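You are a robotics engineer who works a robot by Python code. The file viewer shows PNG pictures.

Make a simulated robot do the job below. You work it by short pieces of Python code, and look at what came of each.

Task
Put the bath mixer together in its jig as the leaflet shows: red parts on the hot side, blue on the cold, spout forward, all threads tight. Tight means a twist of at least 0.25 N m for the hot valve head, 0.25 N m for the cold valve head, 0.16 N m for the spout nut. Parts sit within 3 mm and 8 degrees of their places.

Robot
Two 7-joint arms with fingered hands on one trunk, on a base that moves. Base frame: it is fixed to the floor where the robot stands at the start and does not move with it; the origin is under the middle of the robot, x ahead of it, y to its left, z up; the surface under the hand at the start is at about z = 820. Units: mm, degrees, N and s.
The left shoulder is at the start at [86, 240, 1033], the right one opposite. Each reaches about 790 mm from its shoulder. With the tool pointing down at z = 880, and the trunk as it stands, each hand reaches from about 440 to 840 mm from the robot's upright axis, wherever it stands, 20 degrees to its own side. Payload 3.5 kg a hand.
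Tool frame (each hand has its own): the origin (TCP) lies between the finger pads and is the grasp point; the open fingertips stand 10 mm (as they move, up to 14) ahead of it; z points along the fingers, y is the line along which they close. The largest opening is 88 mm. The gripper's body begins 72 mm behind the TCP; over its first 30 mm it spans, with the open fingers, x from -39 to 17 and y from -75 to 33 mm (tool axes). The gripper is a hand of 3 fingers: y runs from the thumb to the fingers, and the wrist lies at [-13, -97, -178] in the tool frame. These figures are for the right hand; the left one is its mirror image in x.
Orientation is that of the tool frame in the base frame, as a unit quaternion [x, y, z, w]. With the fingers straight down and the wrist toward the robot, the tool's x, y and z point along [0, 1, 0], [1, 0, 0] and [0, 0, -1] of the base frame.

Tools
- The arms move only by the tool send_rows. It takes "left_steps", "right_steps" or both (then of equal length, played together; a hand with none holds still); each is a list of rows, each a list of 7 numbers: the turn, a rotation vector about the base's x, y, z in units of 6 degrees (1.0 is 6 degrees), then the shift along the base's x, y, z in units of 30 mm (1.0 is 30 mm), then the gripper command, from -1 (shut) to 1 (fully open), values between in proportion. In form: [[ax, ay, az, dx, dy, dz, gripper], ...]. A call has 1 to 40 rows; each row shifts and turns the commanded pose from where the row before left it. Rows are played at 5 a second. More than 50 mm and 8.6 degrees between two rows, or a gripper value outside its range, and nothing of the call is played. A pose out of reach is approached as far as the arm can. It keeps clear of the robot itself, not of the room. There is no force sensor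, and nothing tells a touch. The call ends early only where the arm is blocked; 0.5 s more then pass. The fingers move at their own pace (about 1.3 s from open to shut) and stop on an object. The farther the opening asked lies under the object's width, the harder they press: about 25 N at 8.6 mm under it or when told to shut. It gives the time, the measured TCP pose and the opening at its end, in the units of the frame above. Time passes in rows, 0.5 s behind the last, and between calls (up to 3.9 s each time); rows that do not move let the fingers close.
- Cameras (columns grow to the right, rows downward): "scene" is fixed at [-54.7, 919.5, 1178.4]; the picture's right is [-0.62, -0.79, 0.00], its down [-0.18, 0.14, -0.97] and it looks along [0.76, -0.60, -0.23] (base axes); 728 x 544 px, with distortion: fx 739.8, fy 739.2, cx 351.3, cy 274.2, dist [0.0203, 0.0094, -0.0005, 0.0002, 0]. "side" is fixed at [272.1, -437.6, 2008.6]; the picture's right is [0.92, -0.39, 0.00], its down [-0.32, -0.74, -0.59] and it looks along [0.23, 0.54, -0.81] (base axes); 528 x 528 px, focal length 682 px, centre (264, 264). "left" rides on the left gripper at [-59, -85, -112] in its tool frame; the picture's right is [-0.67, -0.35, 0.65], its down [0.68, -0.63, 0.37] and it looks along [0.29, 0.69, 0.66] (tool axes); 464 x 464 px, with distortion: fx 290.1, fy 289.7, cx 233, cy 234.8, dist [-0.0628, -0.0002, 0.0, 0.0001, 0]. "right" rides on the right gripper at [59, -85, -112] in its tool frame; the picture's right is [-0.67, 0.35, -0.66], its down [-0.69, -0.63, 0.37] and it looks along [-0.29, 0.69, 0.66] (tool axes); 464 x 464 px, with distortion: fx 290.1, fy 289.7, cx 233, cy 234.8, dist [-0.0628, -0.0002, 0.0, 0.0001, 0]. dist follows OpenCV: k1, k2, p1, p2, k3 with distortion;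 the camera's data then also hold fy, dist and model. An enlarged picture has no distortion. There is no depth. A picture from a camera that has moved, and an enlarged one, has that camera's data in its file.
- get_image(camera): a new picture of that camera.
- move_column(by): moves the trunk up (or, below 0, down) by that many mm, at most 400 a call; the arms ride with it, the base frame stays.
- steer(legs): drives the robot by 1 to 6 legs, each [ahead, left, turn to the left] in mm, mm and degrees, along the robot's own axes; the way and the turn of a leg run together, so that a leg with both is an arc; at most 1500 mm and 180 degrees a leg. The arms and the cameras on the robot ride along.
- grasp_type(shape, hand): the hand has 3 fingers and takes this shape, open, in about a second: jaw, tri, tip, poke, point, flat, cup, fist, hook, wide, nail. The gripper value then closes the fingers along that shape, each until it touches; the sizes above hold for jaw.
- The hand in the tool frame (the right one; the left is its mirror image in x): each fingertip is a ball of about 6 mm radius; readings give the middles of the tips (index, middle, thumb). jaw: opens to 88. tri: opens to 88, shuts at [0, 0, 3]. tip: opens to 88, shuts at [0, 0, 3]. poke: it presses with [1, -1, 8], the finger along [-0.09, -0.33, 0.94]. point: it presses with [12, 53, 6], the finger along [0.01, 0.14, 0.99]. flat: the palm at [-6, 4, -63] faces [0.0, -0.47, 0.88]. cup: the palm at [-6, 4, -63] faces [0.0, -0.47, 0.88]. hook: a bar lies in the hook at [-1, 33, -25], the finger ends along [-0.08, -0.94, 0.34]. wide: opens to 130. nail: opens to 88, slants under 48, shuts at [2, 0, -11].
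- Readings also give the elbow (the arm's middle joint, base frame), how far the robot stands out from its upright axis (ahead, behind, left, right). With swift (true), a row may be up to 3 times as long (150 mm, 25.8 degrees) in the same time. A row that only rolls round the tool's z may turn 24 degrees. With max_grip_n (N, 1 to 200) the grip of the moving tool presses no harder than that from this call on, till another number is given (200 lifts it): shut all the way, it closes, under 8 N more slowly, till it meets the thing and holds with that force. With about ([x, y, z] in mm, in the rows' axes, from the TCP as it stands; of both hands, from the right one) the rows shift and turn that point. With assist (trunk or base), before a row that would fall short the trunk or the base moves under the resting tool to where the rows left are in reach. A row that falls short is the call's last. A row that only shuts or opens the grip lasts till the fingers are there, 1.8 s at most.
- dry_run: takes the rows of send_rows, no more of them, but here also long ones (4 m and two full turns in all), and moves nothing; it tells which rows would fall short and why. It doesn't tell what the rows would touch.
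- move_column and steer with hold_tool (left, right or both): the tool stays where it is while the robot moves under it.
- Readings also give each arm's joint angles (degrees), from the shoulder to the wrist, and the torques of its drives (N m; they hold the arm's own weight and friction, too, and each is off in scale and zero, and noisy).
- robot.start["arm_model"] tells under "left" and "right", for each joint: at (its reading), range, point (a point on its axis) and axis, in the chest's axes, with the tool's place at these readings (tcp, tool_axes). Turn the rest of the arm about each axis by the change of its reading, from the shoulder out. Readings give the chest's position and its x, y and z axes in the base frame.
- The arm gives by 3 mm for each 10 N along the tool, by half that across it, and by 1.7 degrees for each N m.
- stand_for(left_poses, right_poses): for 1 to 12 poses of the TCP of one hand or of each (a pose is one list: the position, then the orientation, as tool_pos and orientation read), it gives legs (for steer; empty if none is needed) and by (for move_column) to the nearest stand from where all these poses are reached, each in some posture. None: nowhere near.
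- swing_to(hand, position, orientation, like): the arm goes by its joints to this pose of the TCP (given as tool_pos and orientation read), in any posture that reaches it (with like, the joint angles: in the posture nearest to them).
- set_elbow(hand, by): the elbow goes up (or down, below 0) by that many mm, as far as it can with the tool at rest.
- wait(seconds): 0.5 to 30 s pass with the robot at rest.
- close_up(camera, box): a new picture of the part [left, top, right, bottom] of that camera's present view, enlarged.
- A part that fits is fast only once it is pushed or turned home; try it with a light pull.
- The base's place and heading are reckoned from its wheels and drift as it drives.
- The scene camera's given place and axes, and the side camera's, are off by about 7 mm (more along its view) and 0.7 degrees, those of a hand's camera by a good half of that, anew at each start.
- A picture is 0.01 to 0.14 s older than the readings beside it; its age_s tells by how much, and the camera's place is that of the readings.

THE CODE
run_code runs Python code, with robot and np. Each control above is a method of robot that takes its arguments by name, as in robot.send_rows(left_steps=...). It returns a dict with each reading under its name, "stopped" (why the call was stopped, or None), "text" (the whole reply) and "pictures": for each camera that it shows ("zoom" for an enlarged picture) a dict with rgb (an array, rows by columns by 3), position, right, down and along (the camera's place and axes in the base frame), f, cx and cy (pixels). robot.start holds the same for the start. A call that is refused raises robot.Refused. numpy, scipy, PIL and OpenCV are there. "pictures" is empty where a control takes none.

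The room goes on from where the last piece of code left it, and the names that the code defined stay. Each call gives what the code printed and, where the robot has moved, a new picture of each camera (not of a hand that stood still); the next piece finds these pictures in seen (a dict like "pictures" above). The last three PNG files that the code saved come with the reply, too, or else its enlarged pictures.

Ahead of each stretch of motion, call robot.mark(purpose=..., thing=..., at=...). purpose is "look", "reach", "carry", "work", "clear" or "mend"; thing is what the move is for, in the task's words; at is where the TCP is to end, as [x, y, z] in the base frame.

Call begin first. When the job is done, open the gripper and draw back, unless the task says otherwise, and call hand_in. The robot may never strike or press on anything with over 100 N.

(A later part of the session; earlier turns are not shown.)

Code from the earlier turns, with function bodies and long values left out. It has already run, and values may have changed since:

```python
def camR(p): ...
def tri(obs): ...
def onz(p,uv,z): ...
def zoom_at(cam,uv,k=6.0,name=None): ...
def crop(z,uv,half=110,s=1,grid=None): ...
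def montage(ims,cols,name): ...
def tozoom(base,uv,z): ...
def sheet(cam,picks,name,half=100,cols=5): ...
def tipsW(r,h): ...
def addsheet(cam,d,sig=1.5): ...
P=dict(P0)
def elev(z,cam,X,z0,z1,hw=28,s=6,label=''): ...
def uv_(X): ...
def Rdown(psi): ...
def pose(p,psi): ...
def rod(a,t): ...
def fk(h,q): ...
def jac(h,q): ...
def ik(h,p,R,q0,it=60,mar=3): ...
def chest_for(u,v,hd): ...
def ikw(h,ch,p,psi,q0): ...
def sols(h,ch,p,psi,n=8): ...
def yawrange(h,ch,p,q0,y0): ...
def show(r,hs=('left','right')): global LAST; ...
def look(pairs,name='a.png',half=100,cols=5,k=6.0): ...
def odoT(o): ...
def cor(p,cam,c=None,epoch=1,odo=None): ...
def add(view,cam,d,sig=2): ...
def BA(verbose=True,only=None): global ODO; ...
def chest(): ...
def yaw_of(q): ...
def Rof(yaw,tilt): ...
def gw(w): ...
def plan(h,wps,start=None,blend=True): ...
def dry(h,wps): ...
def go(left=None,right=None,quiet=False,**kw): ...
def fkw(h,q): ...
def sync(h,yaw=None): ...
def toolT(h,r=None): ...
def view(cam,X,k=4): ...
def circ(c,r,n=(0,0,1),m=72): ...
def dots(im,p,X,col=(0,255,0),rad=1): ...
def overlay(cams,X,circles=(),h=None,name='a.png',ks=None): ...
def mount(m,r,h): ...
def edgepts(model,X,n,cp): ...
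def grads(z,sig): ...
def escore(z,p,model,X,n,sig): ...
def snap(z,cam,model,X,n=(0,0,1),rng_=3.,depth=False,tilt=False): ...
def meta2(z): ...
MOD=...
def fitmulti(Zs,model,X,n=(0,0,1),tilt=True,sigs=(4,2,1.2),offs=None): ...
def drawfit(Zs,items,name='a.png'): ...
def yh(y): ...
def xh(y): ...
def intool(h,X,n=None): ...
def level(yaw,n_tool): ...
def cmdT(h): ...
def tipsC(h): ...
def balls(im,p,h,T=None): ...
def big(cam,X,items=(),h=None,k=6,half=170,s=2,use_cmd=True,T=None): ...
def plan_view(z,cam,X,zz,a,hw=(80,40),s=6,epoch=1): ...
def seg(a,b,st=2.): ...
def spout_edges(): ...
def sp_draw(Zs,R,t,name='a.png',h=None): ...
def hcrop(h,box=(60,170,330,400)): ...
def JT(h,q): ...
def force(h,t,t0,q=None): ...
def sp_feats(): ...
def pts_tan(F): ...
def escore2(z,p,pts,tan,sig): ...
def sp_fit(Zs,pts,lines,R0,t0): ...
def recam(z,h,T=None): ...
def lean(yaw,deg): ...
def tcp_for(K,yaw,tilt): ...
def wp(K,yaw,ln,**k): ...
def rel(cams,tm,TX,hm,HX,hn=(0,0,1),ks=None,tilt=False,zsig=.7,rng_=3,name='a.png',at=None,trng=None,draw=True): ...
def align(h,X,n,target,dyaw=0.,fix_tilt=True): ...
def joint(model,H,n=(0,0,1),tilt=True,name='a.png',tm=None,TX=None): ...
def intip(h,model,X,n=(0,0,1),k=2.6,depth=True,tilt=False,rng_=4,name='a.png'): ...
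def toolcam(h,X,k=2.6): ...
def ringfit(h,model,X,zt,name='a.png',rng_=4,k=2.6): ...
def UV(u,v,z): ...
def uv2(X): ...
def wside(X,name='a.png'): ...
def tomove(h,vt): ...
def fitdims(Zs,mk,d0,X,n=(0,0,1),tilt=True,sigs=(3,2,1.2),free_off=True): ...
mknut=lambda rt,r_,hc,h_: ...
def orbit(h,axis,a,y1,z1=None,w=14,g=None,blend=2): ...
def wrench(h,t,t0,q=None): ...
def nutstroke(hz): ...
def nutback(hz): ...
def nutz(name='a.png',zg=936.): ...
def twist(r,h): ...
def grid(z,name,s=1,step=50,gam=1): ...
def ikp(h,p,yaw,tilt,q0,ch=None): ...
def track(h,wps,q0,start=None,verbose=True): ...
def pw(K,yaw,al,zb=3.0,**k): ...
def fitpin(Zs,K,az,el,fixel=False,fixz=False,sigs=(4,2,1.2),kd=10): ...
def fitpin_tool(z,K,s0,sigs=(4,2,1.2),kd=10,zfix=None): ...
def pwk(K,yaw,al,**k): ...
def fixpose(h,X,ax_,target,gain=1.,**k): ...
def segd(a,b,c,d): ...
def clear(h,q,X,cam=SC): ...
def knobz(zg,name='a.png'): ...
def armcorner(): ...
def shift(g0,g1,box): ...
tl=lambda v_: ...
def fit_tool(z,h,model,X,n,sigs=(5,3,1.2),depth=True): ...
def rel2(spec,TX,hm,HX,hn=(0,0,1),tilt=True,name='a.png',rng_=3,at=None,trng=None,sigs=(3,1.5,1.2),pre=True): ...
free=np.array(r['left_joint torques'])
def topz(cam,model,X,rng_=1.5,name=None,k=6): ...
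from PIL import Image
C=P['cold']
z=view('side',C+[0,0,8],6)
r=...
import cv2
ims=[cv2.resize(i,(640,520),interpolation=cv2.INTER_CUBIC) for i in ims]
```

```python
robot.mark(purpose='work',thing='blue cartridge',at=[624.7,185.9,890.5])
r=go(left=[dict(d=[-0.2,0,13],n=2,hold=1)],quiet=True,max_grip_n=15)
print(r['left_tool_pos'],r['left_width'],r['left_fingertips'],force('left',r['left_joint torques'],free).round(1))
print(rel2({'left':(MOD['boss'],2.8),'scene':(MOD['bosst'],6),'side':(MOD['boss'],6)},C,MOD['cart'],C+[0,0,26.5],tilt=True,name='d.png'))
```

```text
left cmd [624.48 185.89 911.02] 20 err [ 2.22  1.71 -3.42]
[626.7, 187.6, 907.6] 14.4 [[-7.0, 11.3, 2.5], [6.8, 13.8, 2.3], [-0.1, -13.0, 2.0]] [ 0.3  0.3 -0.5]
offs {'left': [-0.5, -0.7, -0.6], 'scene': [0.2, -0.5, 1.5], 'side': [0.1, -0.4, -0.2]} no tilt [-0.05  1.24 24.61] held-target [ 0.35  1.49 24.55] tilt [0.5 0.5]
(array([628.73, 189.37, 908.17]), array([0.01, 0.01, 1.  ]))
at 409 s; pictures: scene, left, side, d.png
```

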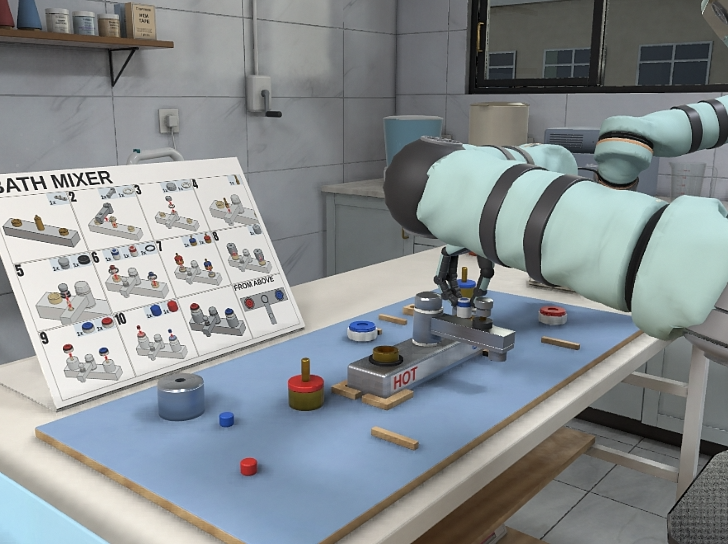

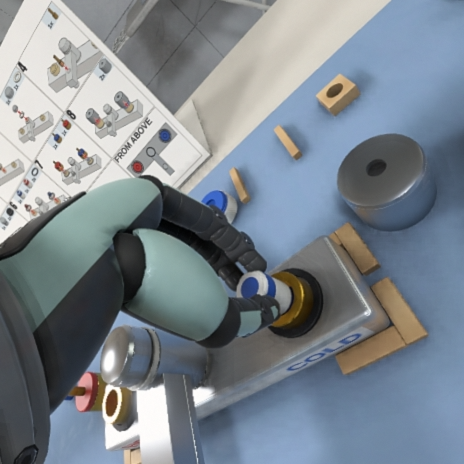

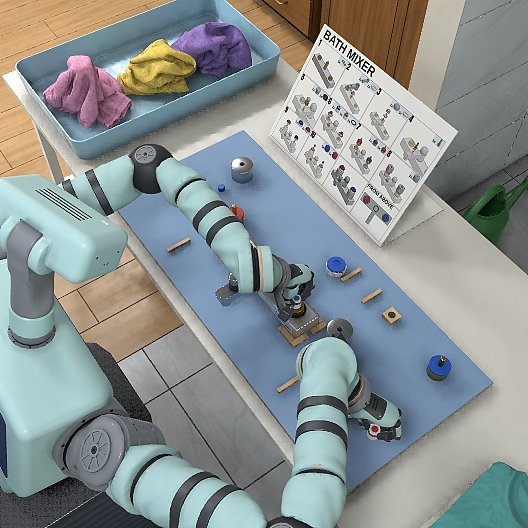

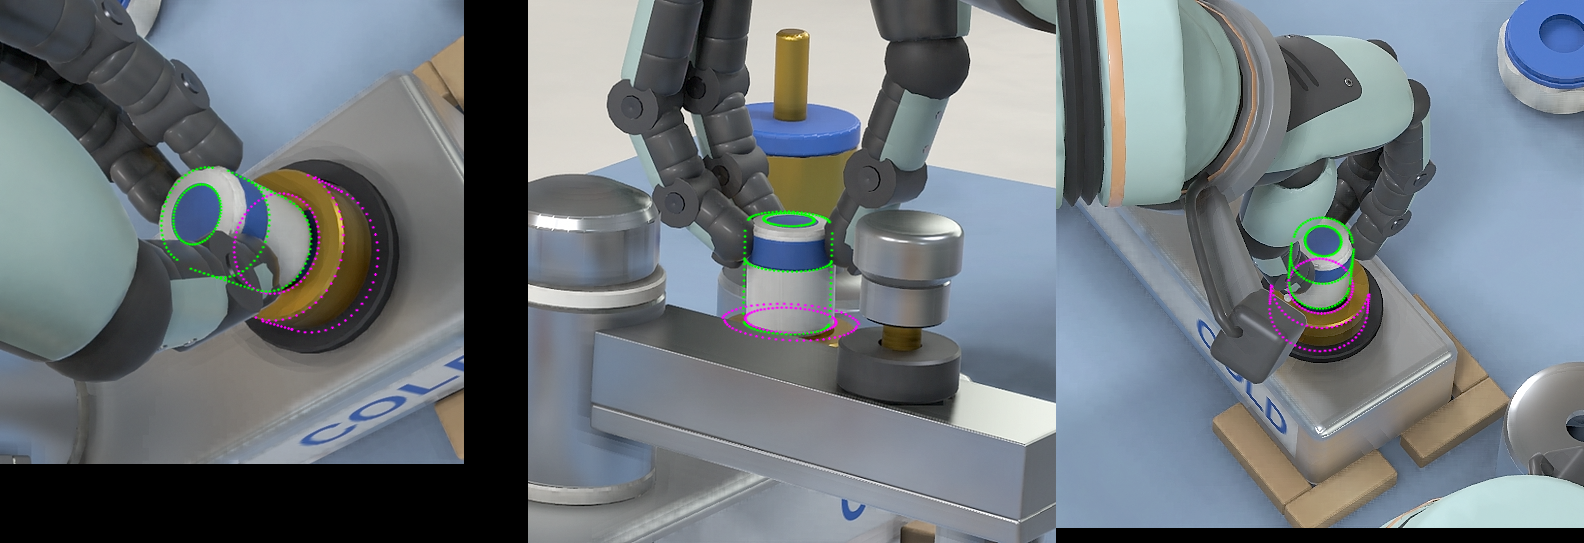

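```python
r=go(left=[dict(d=[-0.1,-0.9,0],n=1,hold=1)],quiet=True)
print(r['left_tool_pos'],r['left_width'],r['left_fingertips'],force('left',r['left_joint torques'],free).round(1))
free=np.array(r['left_joint torques'])
print(rel2({'left':(MOD['boss'],2.8),'scene':(None,6),'side':(MOD['boss'],6)},C,MOD['cart'],C+[0,0,25.5],tilt=True,name='d.png'))
```

```text
left cmd [624.38 184.99 911.02] 20 err [ 4.22  1.11 -4.62]
[628.6, 186.1, 906.4] 14.4 [[-7.0, 11.3, 2.5], [6.8, 13.8, 2.3], [-0.1, -13.0, 2.0]] [-0.1  0.1  0.4]
offs {'left': [0.5, 0.1, 0.2], 'scene': [0.0, 0.0, 0.0], 'side': [0.6, 0.4, 0.4]} no tilt [-0.12 -0.97 25.65] held-target [-0.47 -1.41 26.  ] tilt [0.6 0. ]
(array([627.9 , 186.46, 909.62]), array([0.01, 0.  , 1.  ]))
at 409 s; pictures: scene, side, d.png
```

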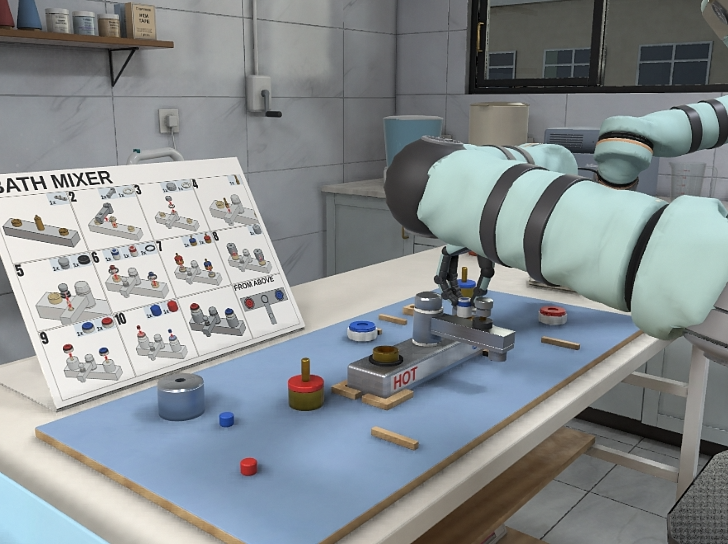

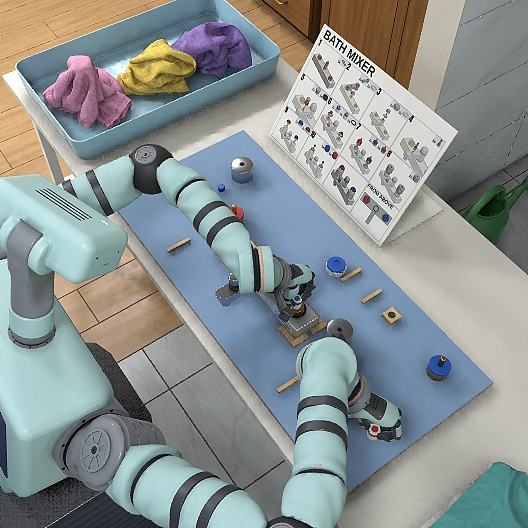

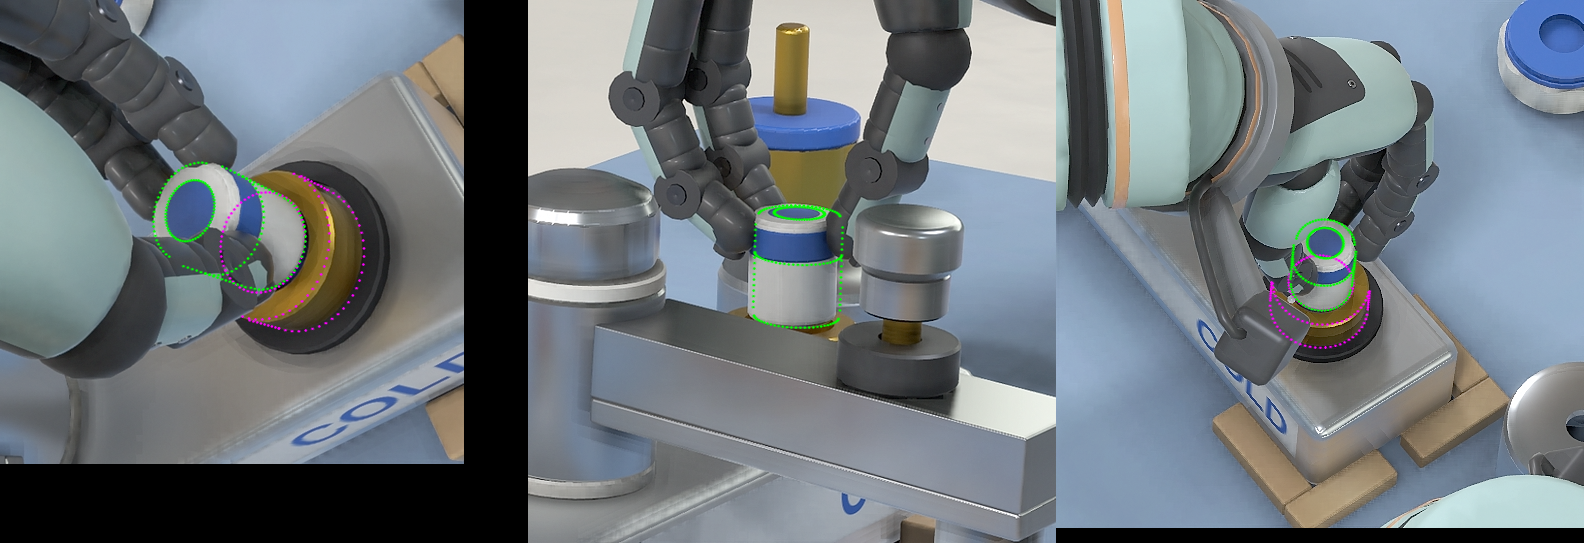

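```python
r=go(left=[dict(d=[0.1,0.5,-1],n=1),dict(d=[0,0,-4],n=2)],quiet=True)
F=force('left',r['left_joint torques'],free);print(r['left_tool_pos'],r['left_width'],r['left_fingertips'],F.round(1))
if F[2]>-4:
    r=go(left=[dict(d=[0,0,-9],n=2)],quiet=True)
    F=force('left',r['left_joint torques'],free);print(r['left_tool_pos'],r['left_width'],r['left_fingertips'],F.round(1))
print(rel2({'left':(MOD['boss'],2.8),'scene':(None,6),'side':(MOD['boss'],6)},C,MOD['cartt'],C+[0,0,12.5],tilt=False,name='d.png'))
```

```text
left cmd [624.48 185.49 906.02] 20 err [ 2.72  0.81 -3.02]
[627.2, 186.3, 903.0] 14.4 [[-7.0, 11.3, 2.5], [6.8, 13.8, 2.3], [-0.1, -13.0, 2.0]] [-0.4 -0.3 -0.5]
    left cmd [624.48 185.49 897.02] 20 err [ 3.22  1.61 -2.32]
[627.7, 187.1, 894.7] 14.4 [[-7.0, 11.3, 2.5], [6.8, 13.8, 2.3], [-0.1, -13.0, 2.0]] [-1.2  0.3  0.8]
offs {'left': [-0.2, 0.2, 0.0], 'scene': [0.0, 0.0, 0.0], 'side': [0.6, 0.1, 0.2]} no tilt [ 0.01 -0.31 12.8 ] held-target [-0.29 -0.61 13.05] tilt [0. 0.]
(array([628.08, 187.26, 896.68]), array([0., 0., 1.]))
at 411 s; pictures: scene, left, side, d.png
```

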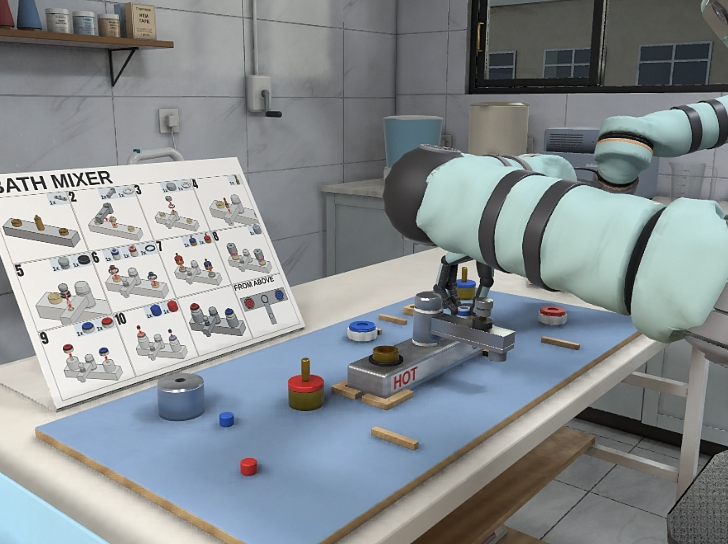

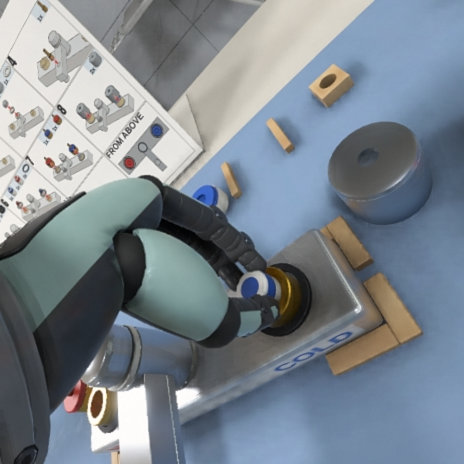

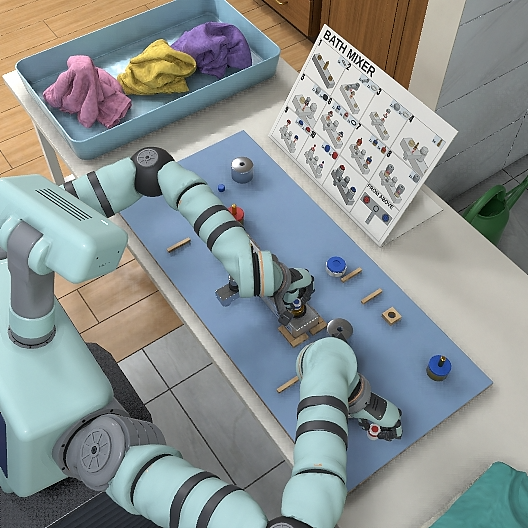

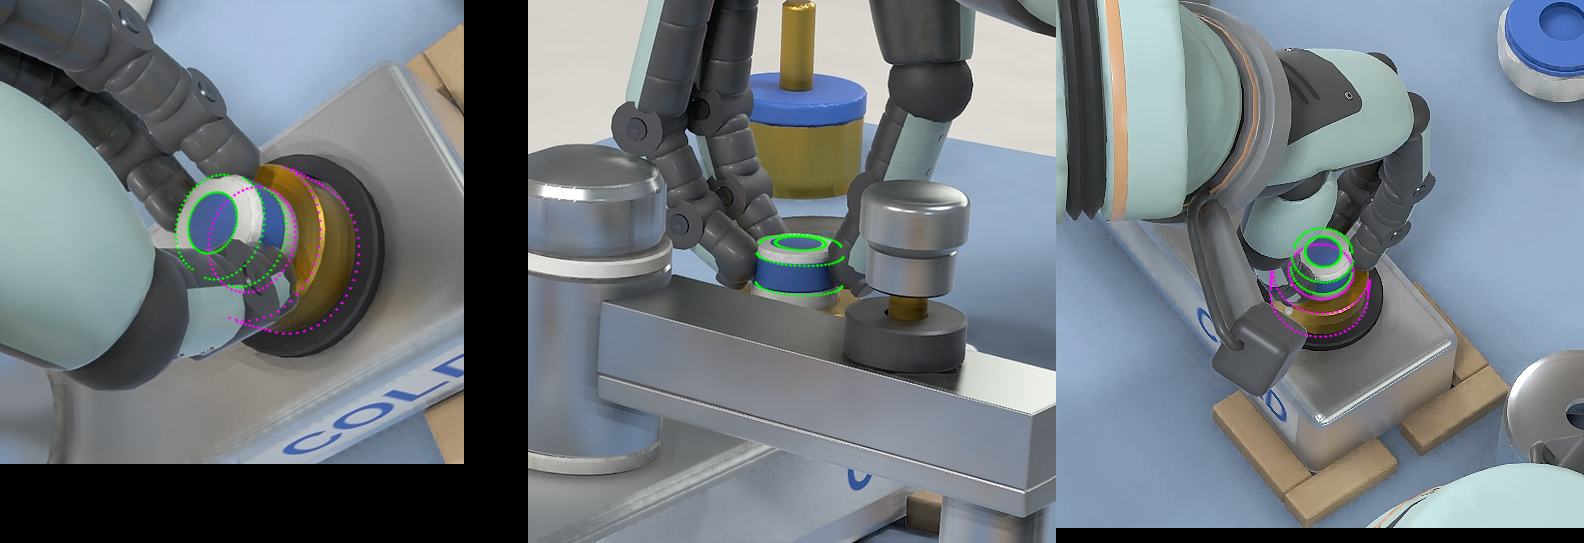

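```python
r=go(left=[dict(d=[0,0,-6.5],n=2,hold=1)],quiet=True)
F=force('left',r['left_joint torques'],free);print(r['left_tool_pos'],r['left_width'],r['left_fingertips'],F.round(1))
print(rel2({'left':(MOD['boss'],2.8),'scene':(None,6),'side':(MOD['boss'],6)},C,MOD['cartt'],C+[0,0,11.2],tilt=False,name='d.png'))
z=view('left',C+[0,0,5],5);z2=view('side',C+[0,0,5],6)
montage([z['rgb'],np.array(Image.fromarray(z2['rgb'][132:396,132:396]).resize((528,528),Image.BICUBIC))],2,'a.png')
```

```text
left cmd [624.48 185.49 890.52] 20 err [3.72 1.11 0.28]
[628.2, 186.6, 890.8] 14.5 [[-7.0, 11.3, 2.5], [6.8, 13.8, 2.3], [-0.1, -13.0, 2.0]] [-6.6  1.8 -7.2]
offs {'left': [0.5, -0.5, -0.1], 'scene': [0.0, 0.0, 0.0], 'side': [0.9, 0.6, 0.6]} no tilt [-0.3  -0.63 10.39] held-target [-1.05 -1.45 11.05] tilt [0. 0.]
(array([627.32, 186.42, 894.68]), array([0., 0., 1.]))
at 412 s; pictures: scene, side, d.png, a.png
```

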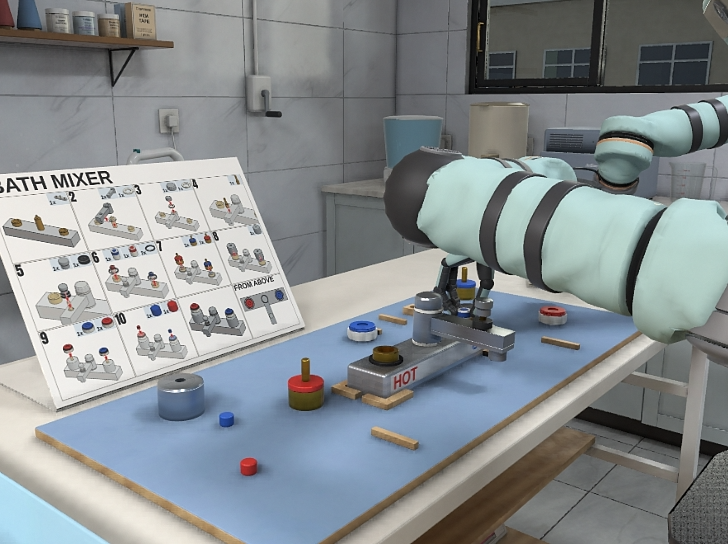

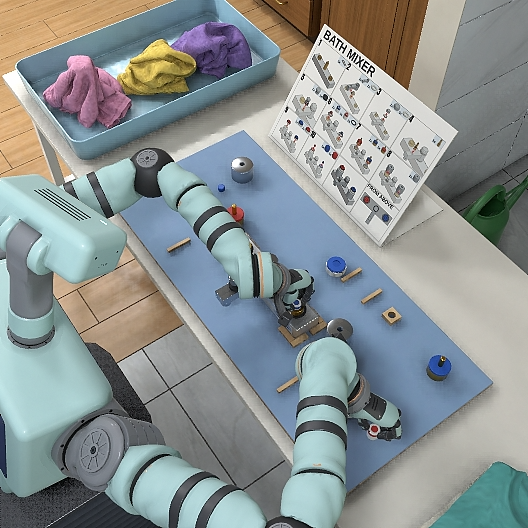

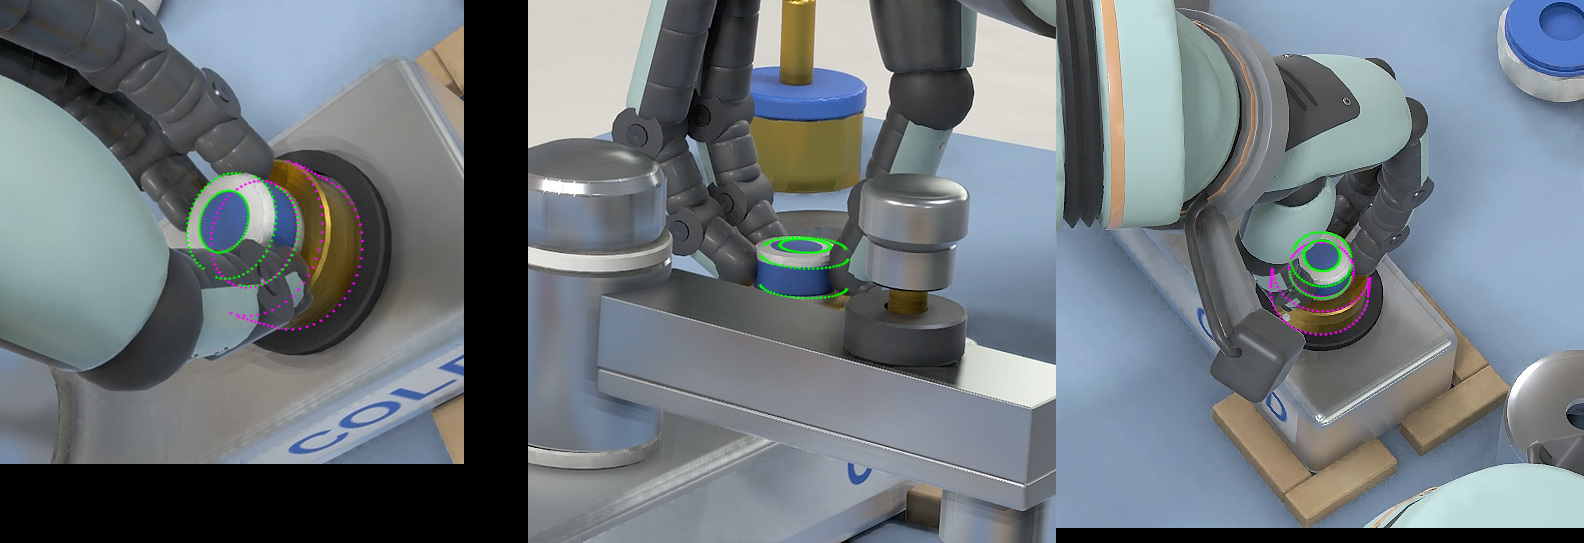

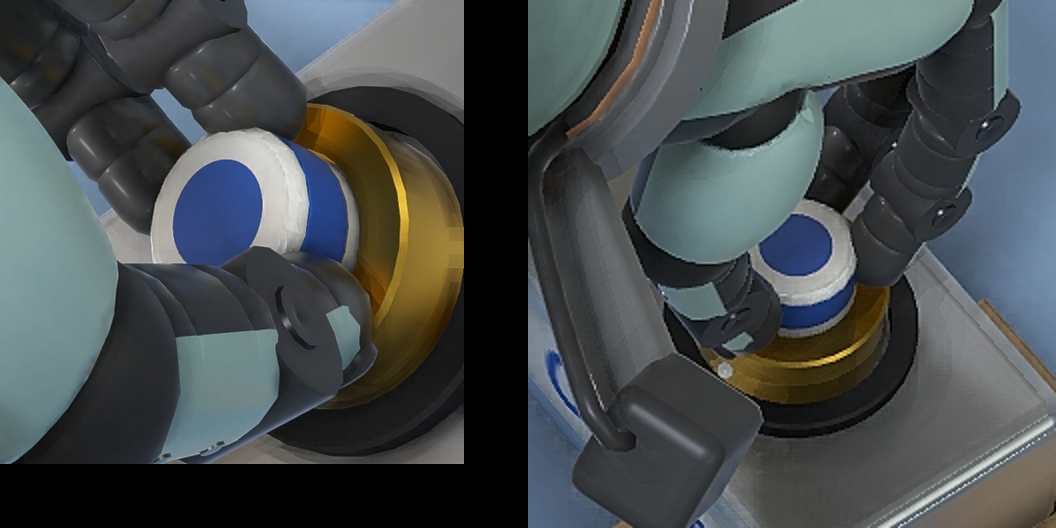

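```python
import cv2
def sc_top(X,half=18,k=6):
    z=view('scene',X,k);return z
Zs=[view('scene',C+[0,0,8],6)]
r=go(left=[dict(d=[1.0,-0.2,-2.5],n=1,hold=1)],quiet=True)
F=force('left',r['left_joint torques'],free);print(r['left_tool_pos'],r['left_width'],r['left_fingertips'],F.round(1))
Zs.append(view('scene',C+[0,0,8],6))
r=go(left=[dict(d=[-0.9,0.2,9.5],n=3,hold=1)],quiet=True)
F=force('left',r['left_joint torques'],free);print(r['left_tool_pos'],r['left_width'],r['left_fingertips'],F.round(1))
Zs.append(view('scene',C+[0,0,8],6))
montage([cv2.resize(z['rgb'][190:350,270:460],None,fx=3,fy=3,interpolation=cv2.INTER_CUBIC) for z in Zs],3,'a.png')
```

```text
left cmd [625.48 185.29 888.02] 20 err [2.92 1.11 2.58]
[628.4, 186.4, 890.6] 14.5 [[-7.0, 11.3, 2.5], [6.8, 13.8, 2.3], [-0.1, -13.0, 2.0]] [ -5.6   1.7 -12. ]
    left cmd [624.58 185.49 897.52] 20 err [ 3.32  1.41 -3.72]
[627.9, 186.9, 893.8] 14.3 [[-7.0, 11.3, 2.5], [6.8, 13.8, 2.3], [-0.1, -13.0, 2.0]] [-0.4  0.5  0.3]
at 413 s; pictures: scene, side, a.png
```

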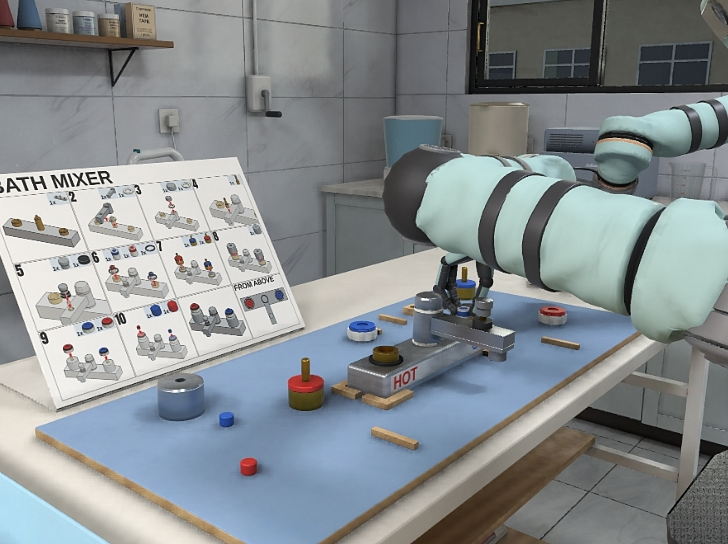

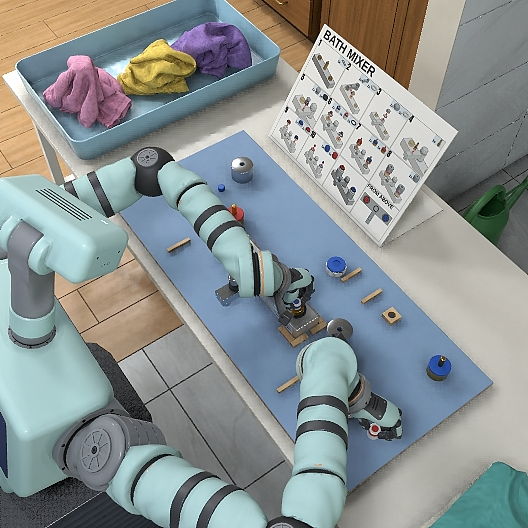

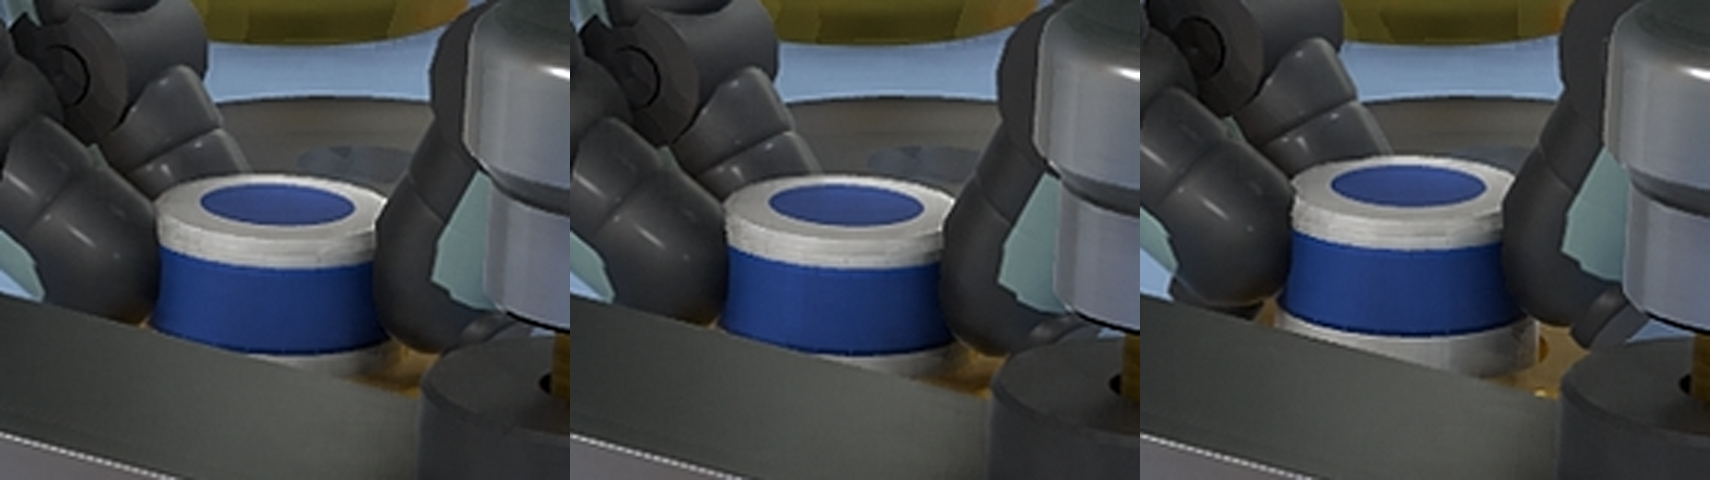

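```python
r=go(left=[dict(d=[0,0,-1.6],n=1),dict(g=gw(26),gnow=True,n=1,hold=1)],quiet=True)
F=force('left',r['left_joint torques'],free);print(r['left_tool_pos'],r['left_width'],r['left_fingertips'],F.round(1))
Zs.append(view('scene',C+[0,0,8],6))
montage([cv2.resize(z['rgb'][190:350,270:460],None,fx=3,fy=3,interpolation=cv2.INTER_CUBIC) for z in Zs[1:]],3,'a.png')
print(rel2({'left':(MOD['boss'],2.8),'scene':(None,6),'side':(MOD['boss'],6)},C,MOD['cartt'],C+[0,0,11.2],tilt=False,name='d.png'))
```

```text
left cmd [624.58 185.49 895.92] 20 err [ 2.82  1.11 -1.02]
[627.4, 186.6, 894.9] 25.2 [[-6.0, 20.0, 3.4], [6.9, 18.8, 2.6], [1.2, -18.9, 1.3]] [-0.6  0.2 -0. ]
offs {'left': [0.2, 0.4, 0.3], 'scene': [0.0, 0.0, 0.0], 'side': [0.6, 0.1, 0.2]} no tilt [-0.32 -0.1  10.59] held-target [-0.28 -0.1  10.97] tilt [0. 0.]
(array([628.09, 187.77, 894.59]), array([0., 0., 1.]))
at 415 s; pictures: scene, left, side, a.png, d.png
```

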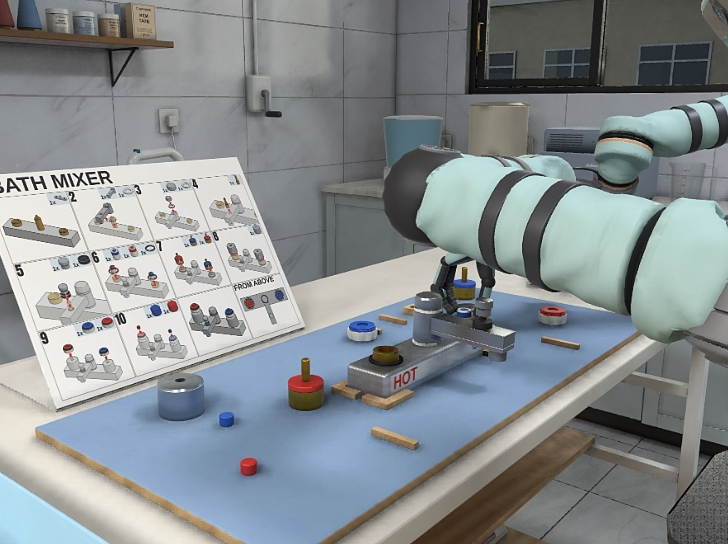

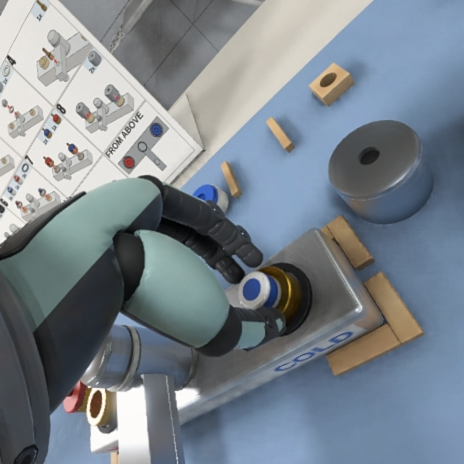

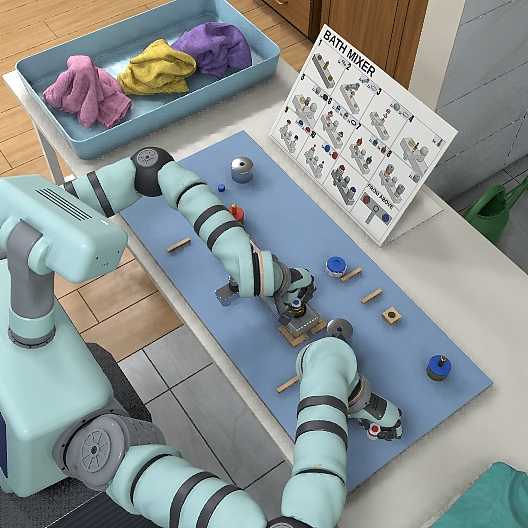

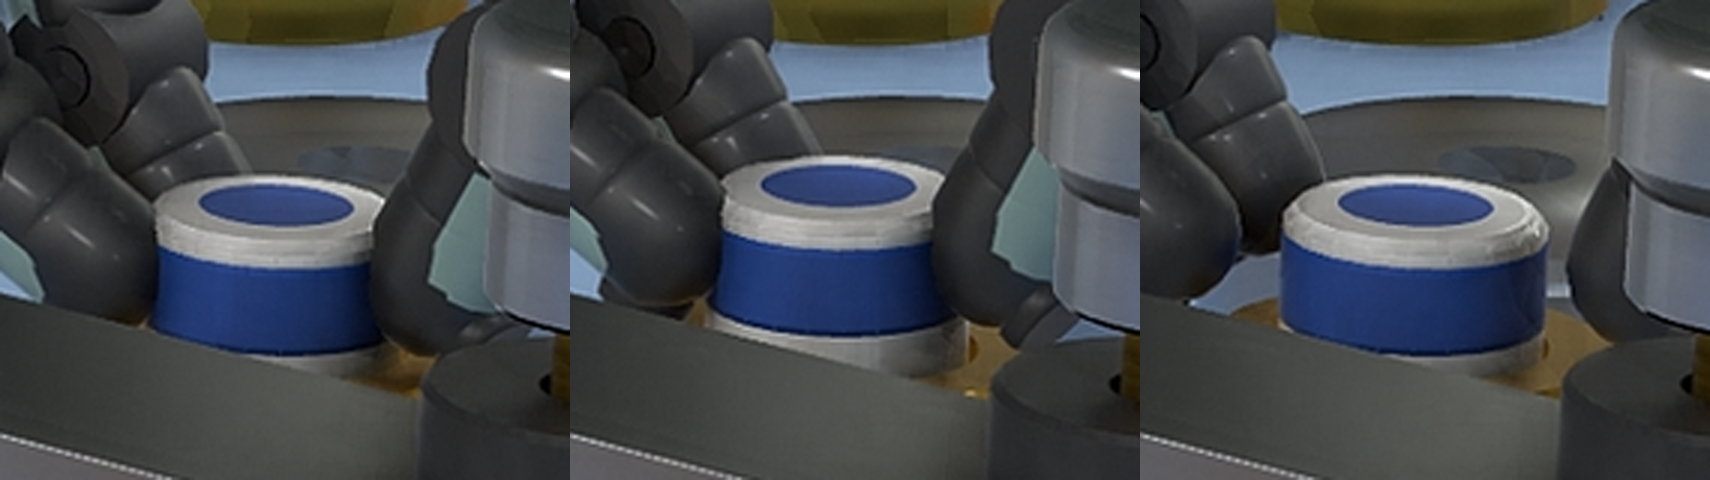

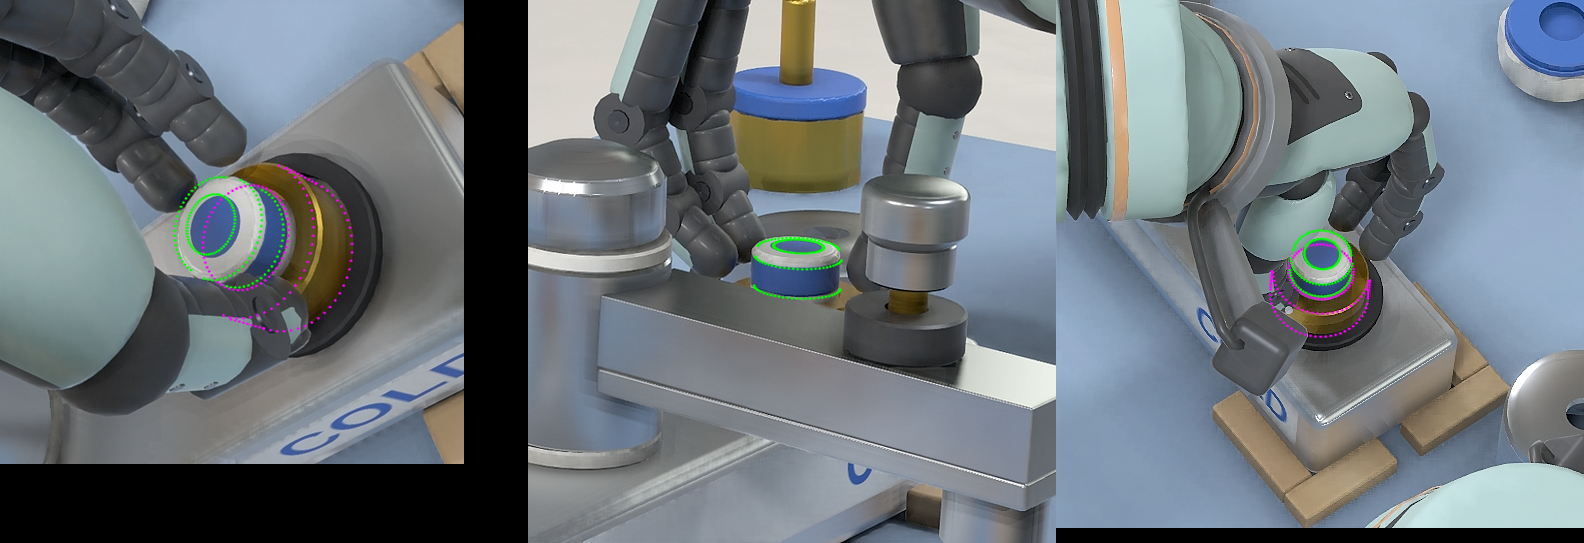

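```python
robot.mark(purpose='work',thing='blue cartridge',at=[625,185.7,891])
r=go(left=[dict(d=[0.2,0.2,2.2],n=1),dict(g=-1,gnow=True,n=1,hold=3)],quiet=True,max_grip_n=15)
F=force('left',r['left_joint torques'],free);print(r['left_tool_pos'],r['left_width'],r['left_fingertips'],F.round(1))
Zs=[view('scene',C+[0,0,8],6)]
r=go(left=[dict(d=[1.8,-0.4,-9],n=3,hold=1)],quiet=True)
F=force('left',r['left_joint torques'],free);print(r['left_tool_pos'],r['left_width'],r['left_fingertips'],F.round(1))
Zs.append(view('scene',C+[0,0,8],6))
montage([cv2.resize(z['rgb'][190:350,270:460],None,fx=3,fy=3,interpolation=cv2.INTER_CUBIC) for z in Zs],3,'a.png')
```

```text
left cmd [624.78 185.69 898.12] 20 err [ 3.22  1.41 -3.52]
[628.0, 187.1, 894.6] 14.7 [[-6.5, 11.3, 2.8], [7.1, 12.2, 2.8], [-0.3, -14.5, 2.3]] [-0.3  0.3  0.1]
    left cmd [626.58 185.29 889.12] 20 err [2.52 0.71 2.28]
[629.1, 186.0, 891.4] 15.8 [[-7.1, 10.4, 2.2], [7.7, 12.0, 2.6], [-0.3, -14.5, 2.3]] [ -4.1   1.7 -11.2]
at 418 s; pictures: scene, left, side, a.png
```

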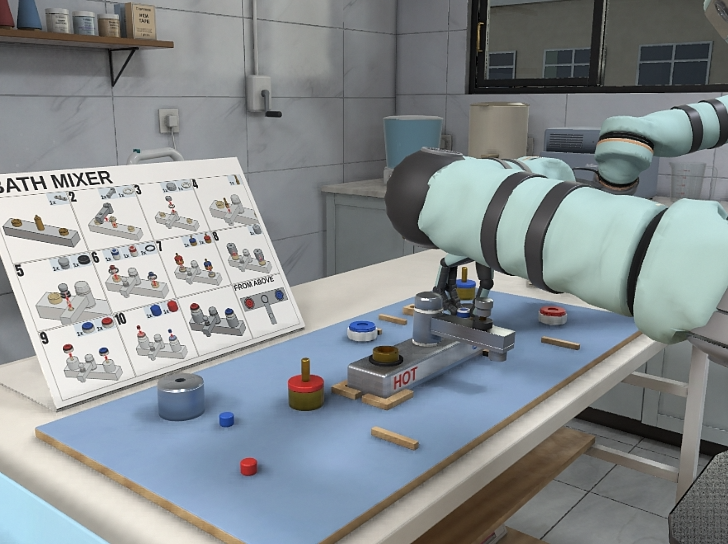

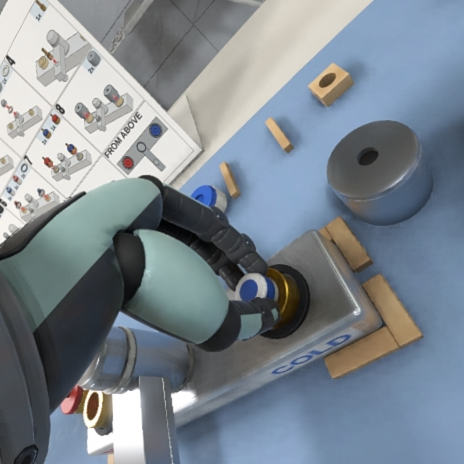

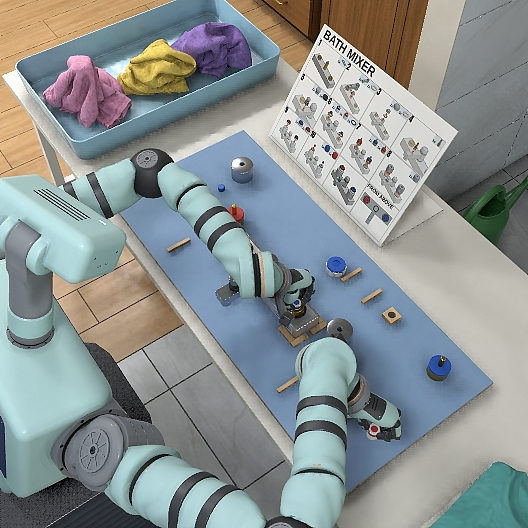

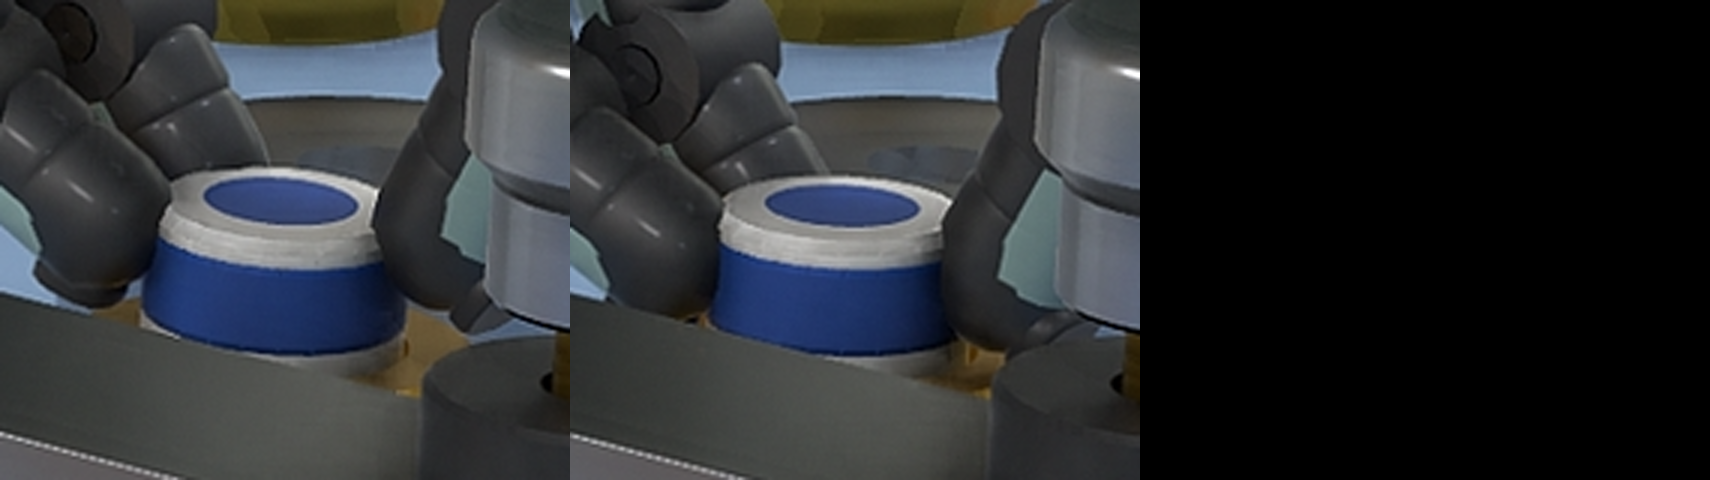

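```python
r=go(left=[dict(d=[-1.7,0.3,8.6],n=3,hold=1)],quiet=True)
F=force('left',r['left_joint torques'],free);print(r['left_tool_pos'],r['left_width'],r['left_fingertips'],F.round(1))
Zs.append(view('scene',C+[0,0,8],6))
montage([cv2.resize(z['rgb'][190:350,270:460],None,fx=3,fy=3,interpolation=cv2.INTER_CUBIC) for z in Zs],3,'a.png')
```

```text
left cmd [624.88 185.59 897.72] 20 err [ 3.82  2.31 -5.12]
[628.7, 187.9, 892.6] 14.3 [[-6.8, 10.8, 2.7], [9.0, 12.7, 2.8], [0.4, -13.0, 2.3]] [-2.7  0.9  1.2]
at 419 s; pictures: scene, side, a.png
```

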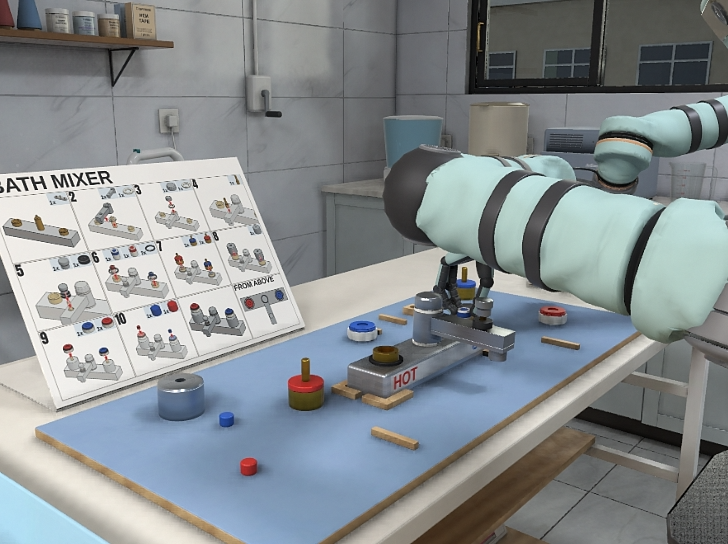

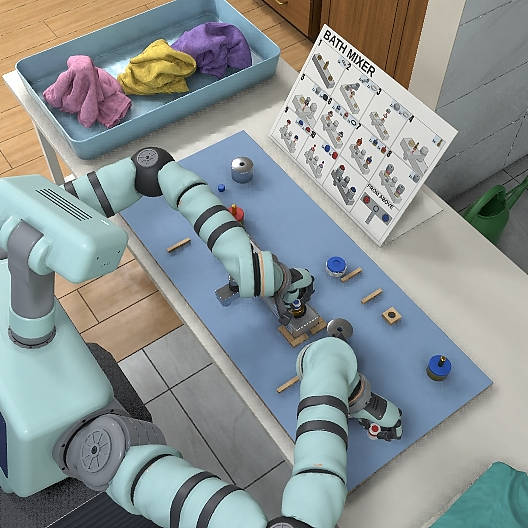

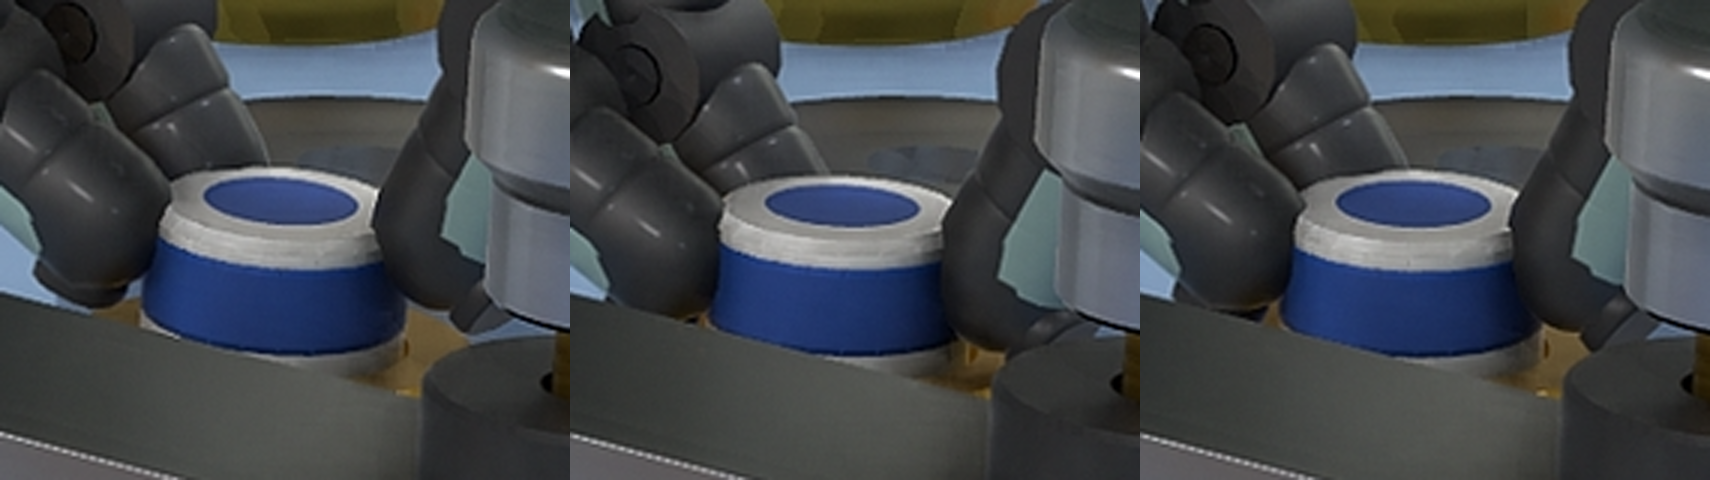

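```python
r=go(left=[dict(d=[0.4,0,2.5],n=1,hold=1)],quiet=True)
F=force('left',r['left_joint torques'],free);print(r['left_tool_pos'],r['left_width'],r['left_fingertips'],F.round(1))
Zs.append(view('scene',C+[0,0,8],6))
montage([cv2.resize(z['rgb'][190:350,270:460],None,fx=3,fy=3,interpolation=cv2.INTER_CUBIC) for z in Zs[1:]],3,'a.png')
```

```text
left cmd [625.28 185.59 900.22] 20 err [ 4.12  1.41 -2.02]
[629.4, 187.0, 898.2] 14.5 [[-6.8, 10.8, 2.7], [9.0, 12.7, 2.8], [0.7, -13.7, 2.3]] [ 0.1  0.2 -0.4]
at 419 s; pictures: scene, left, side, a.png
```

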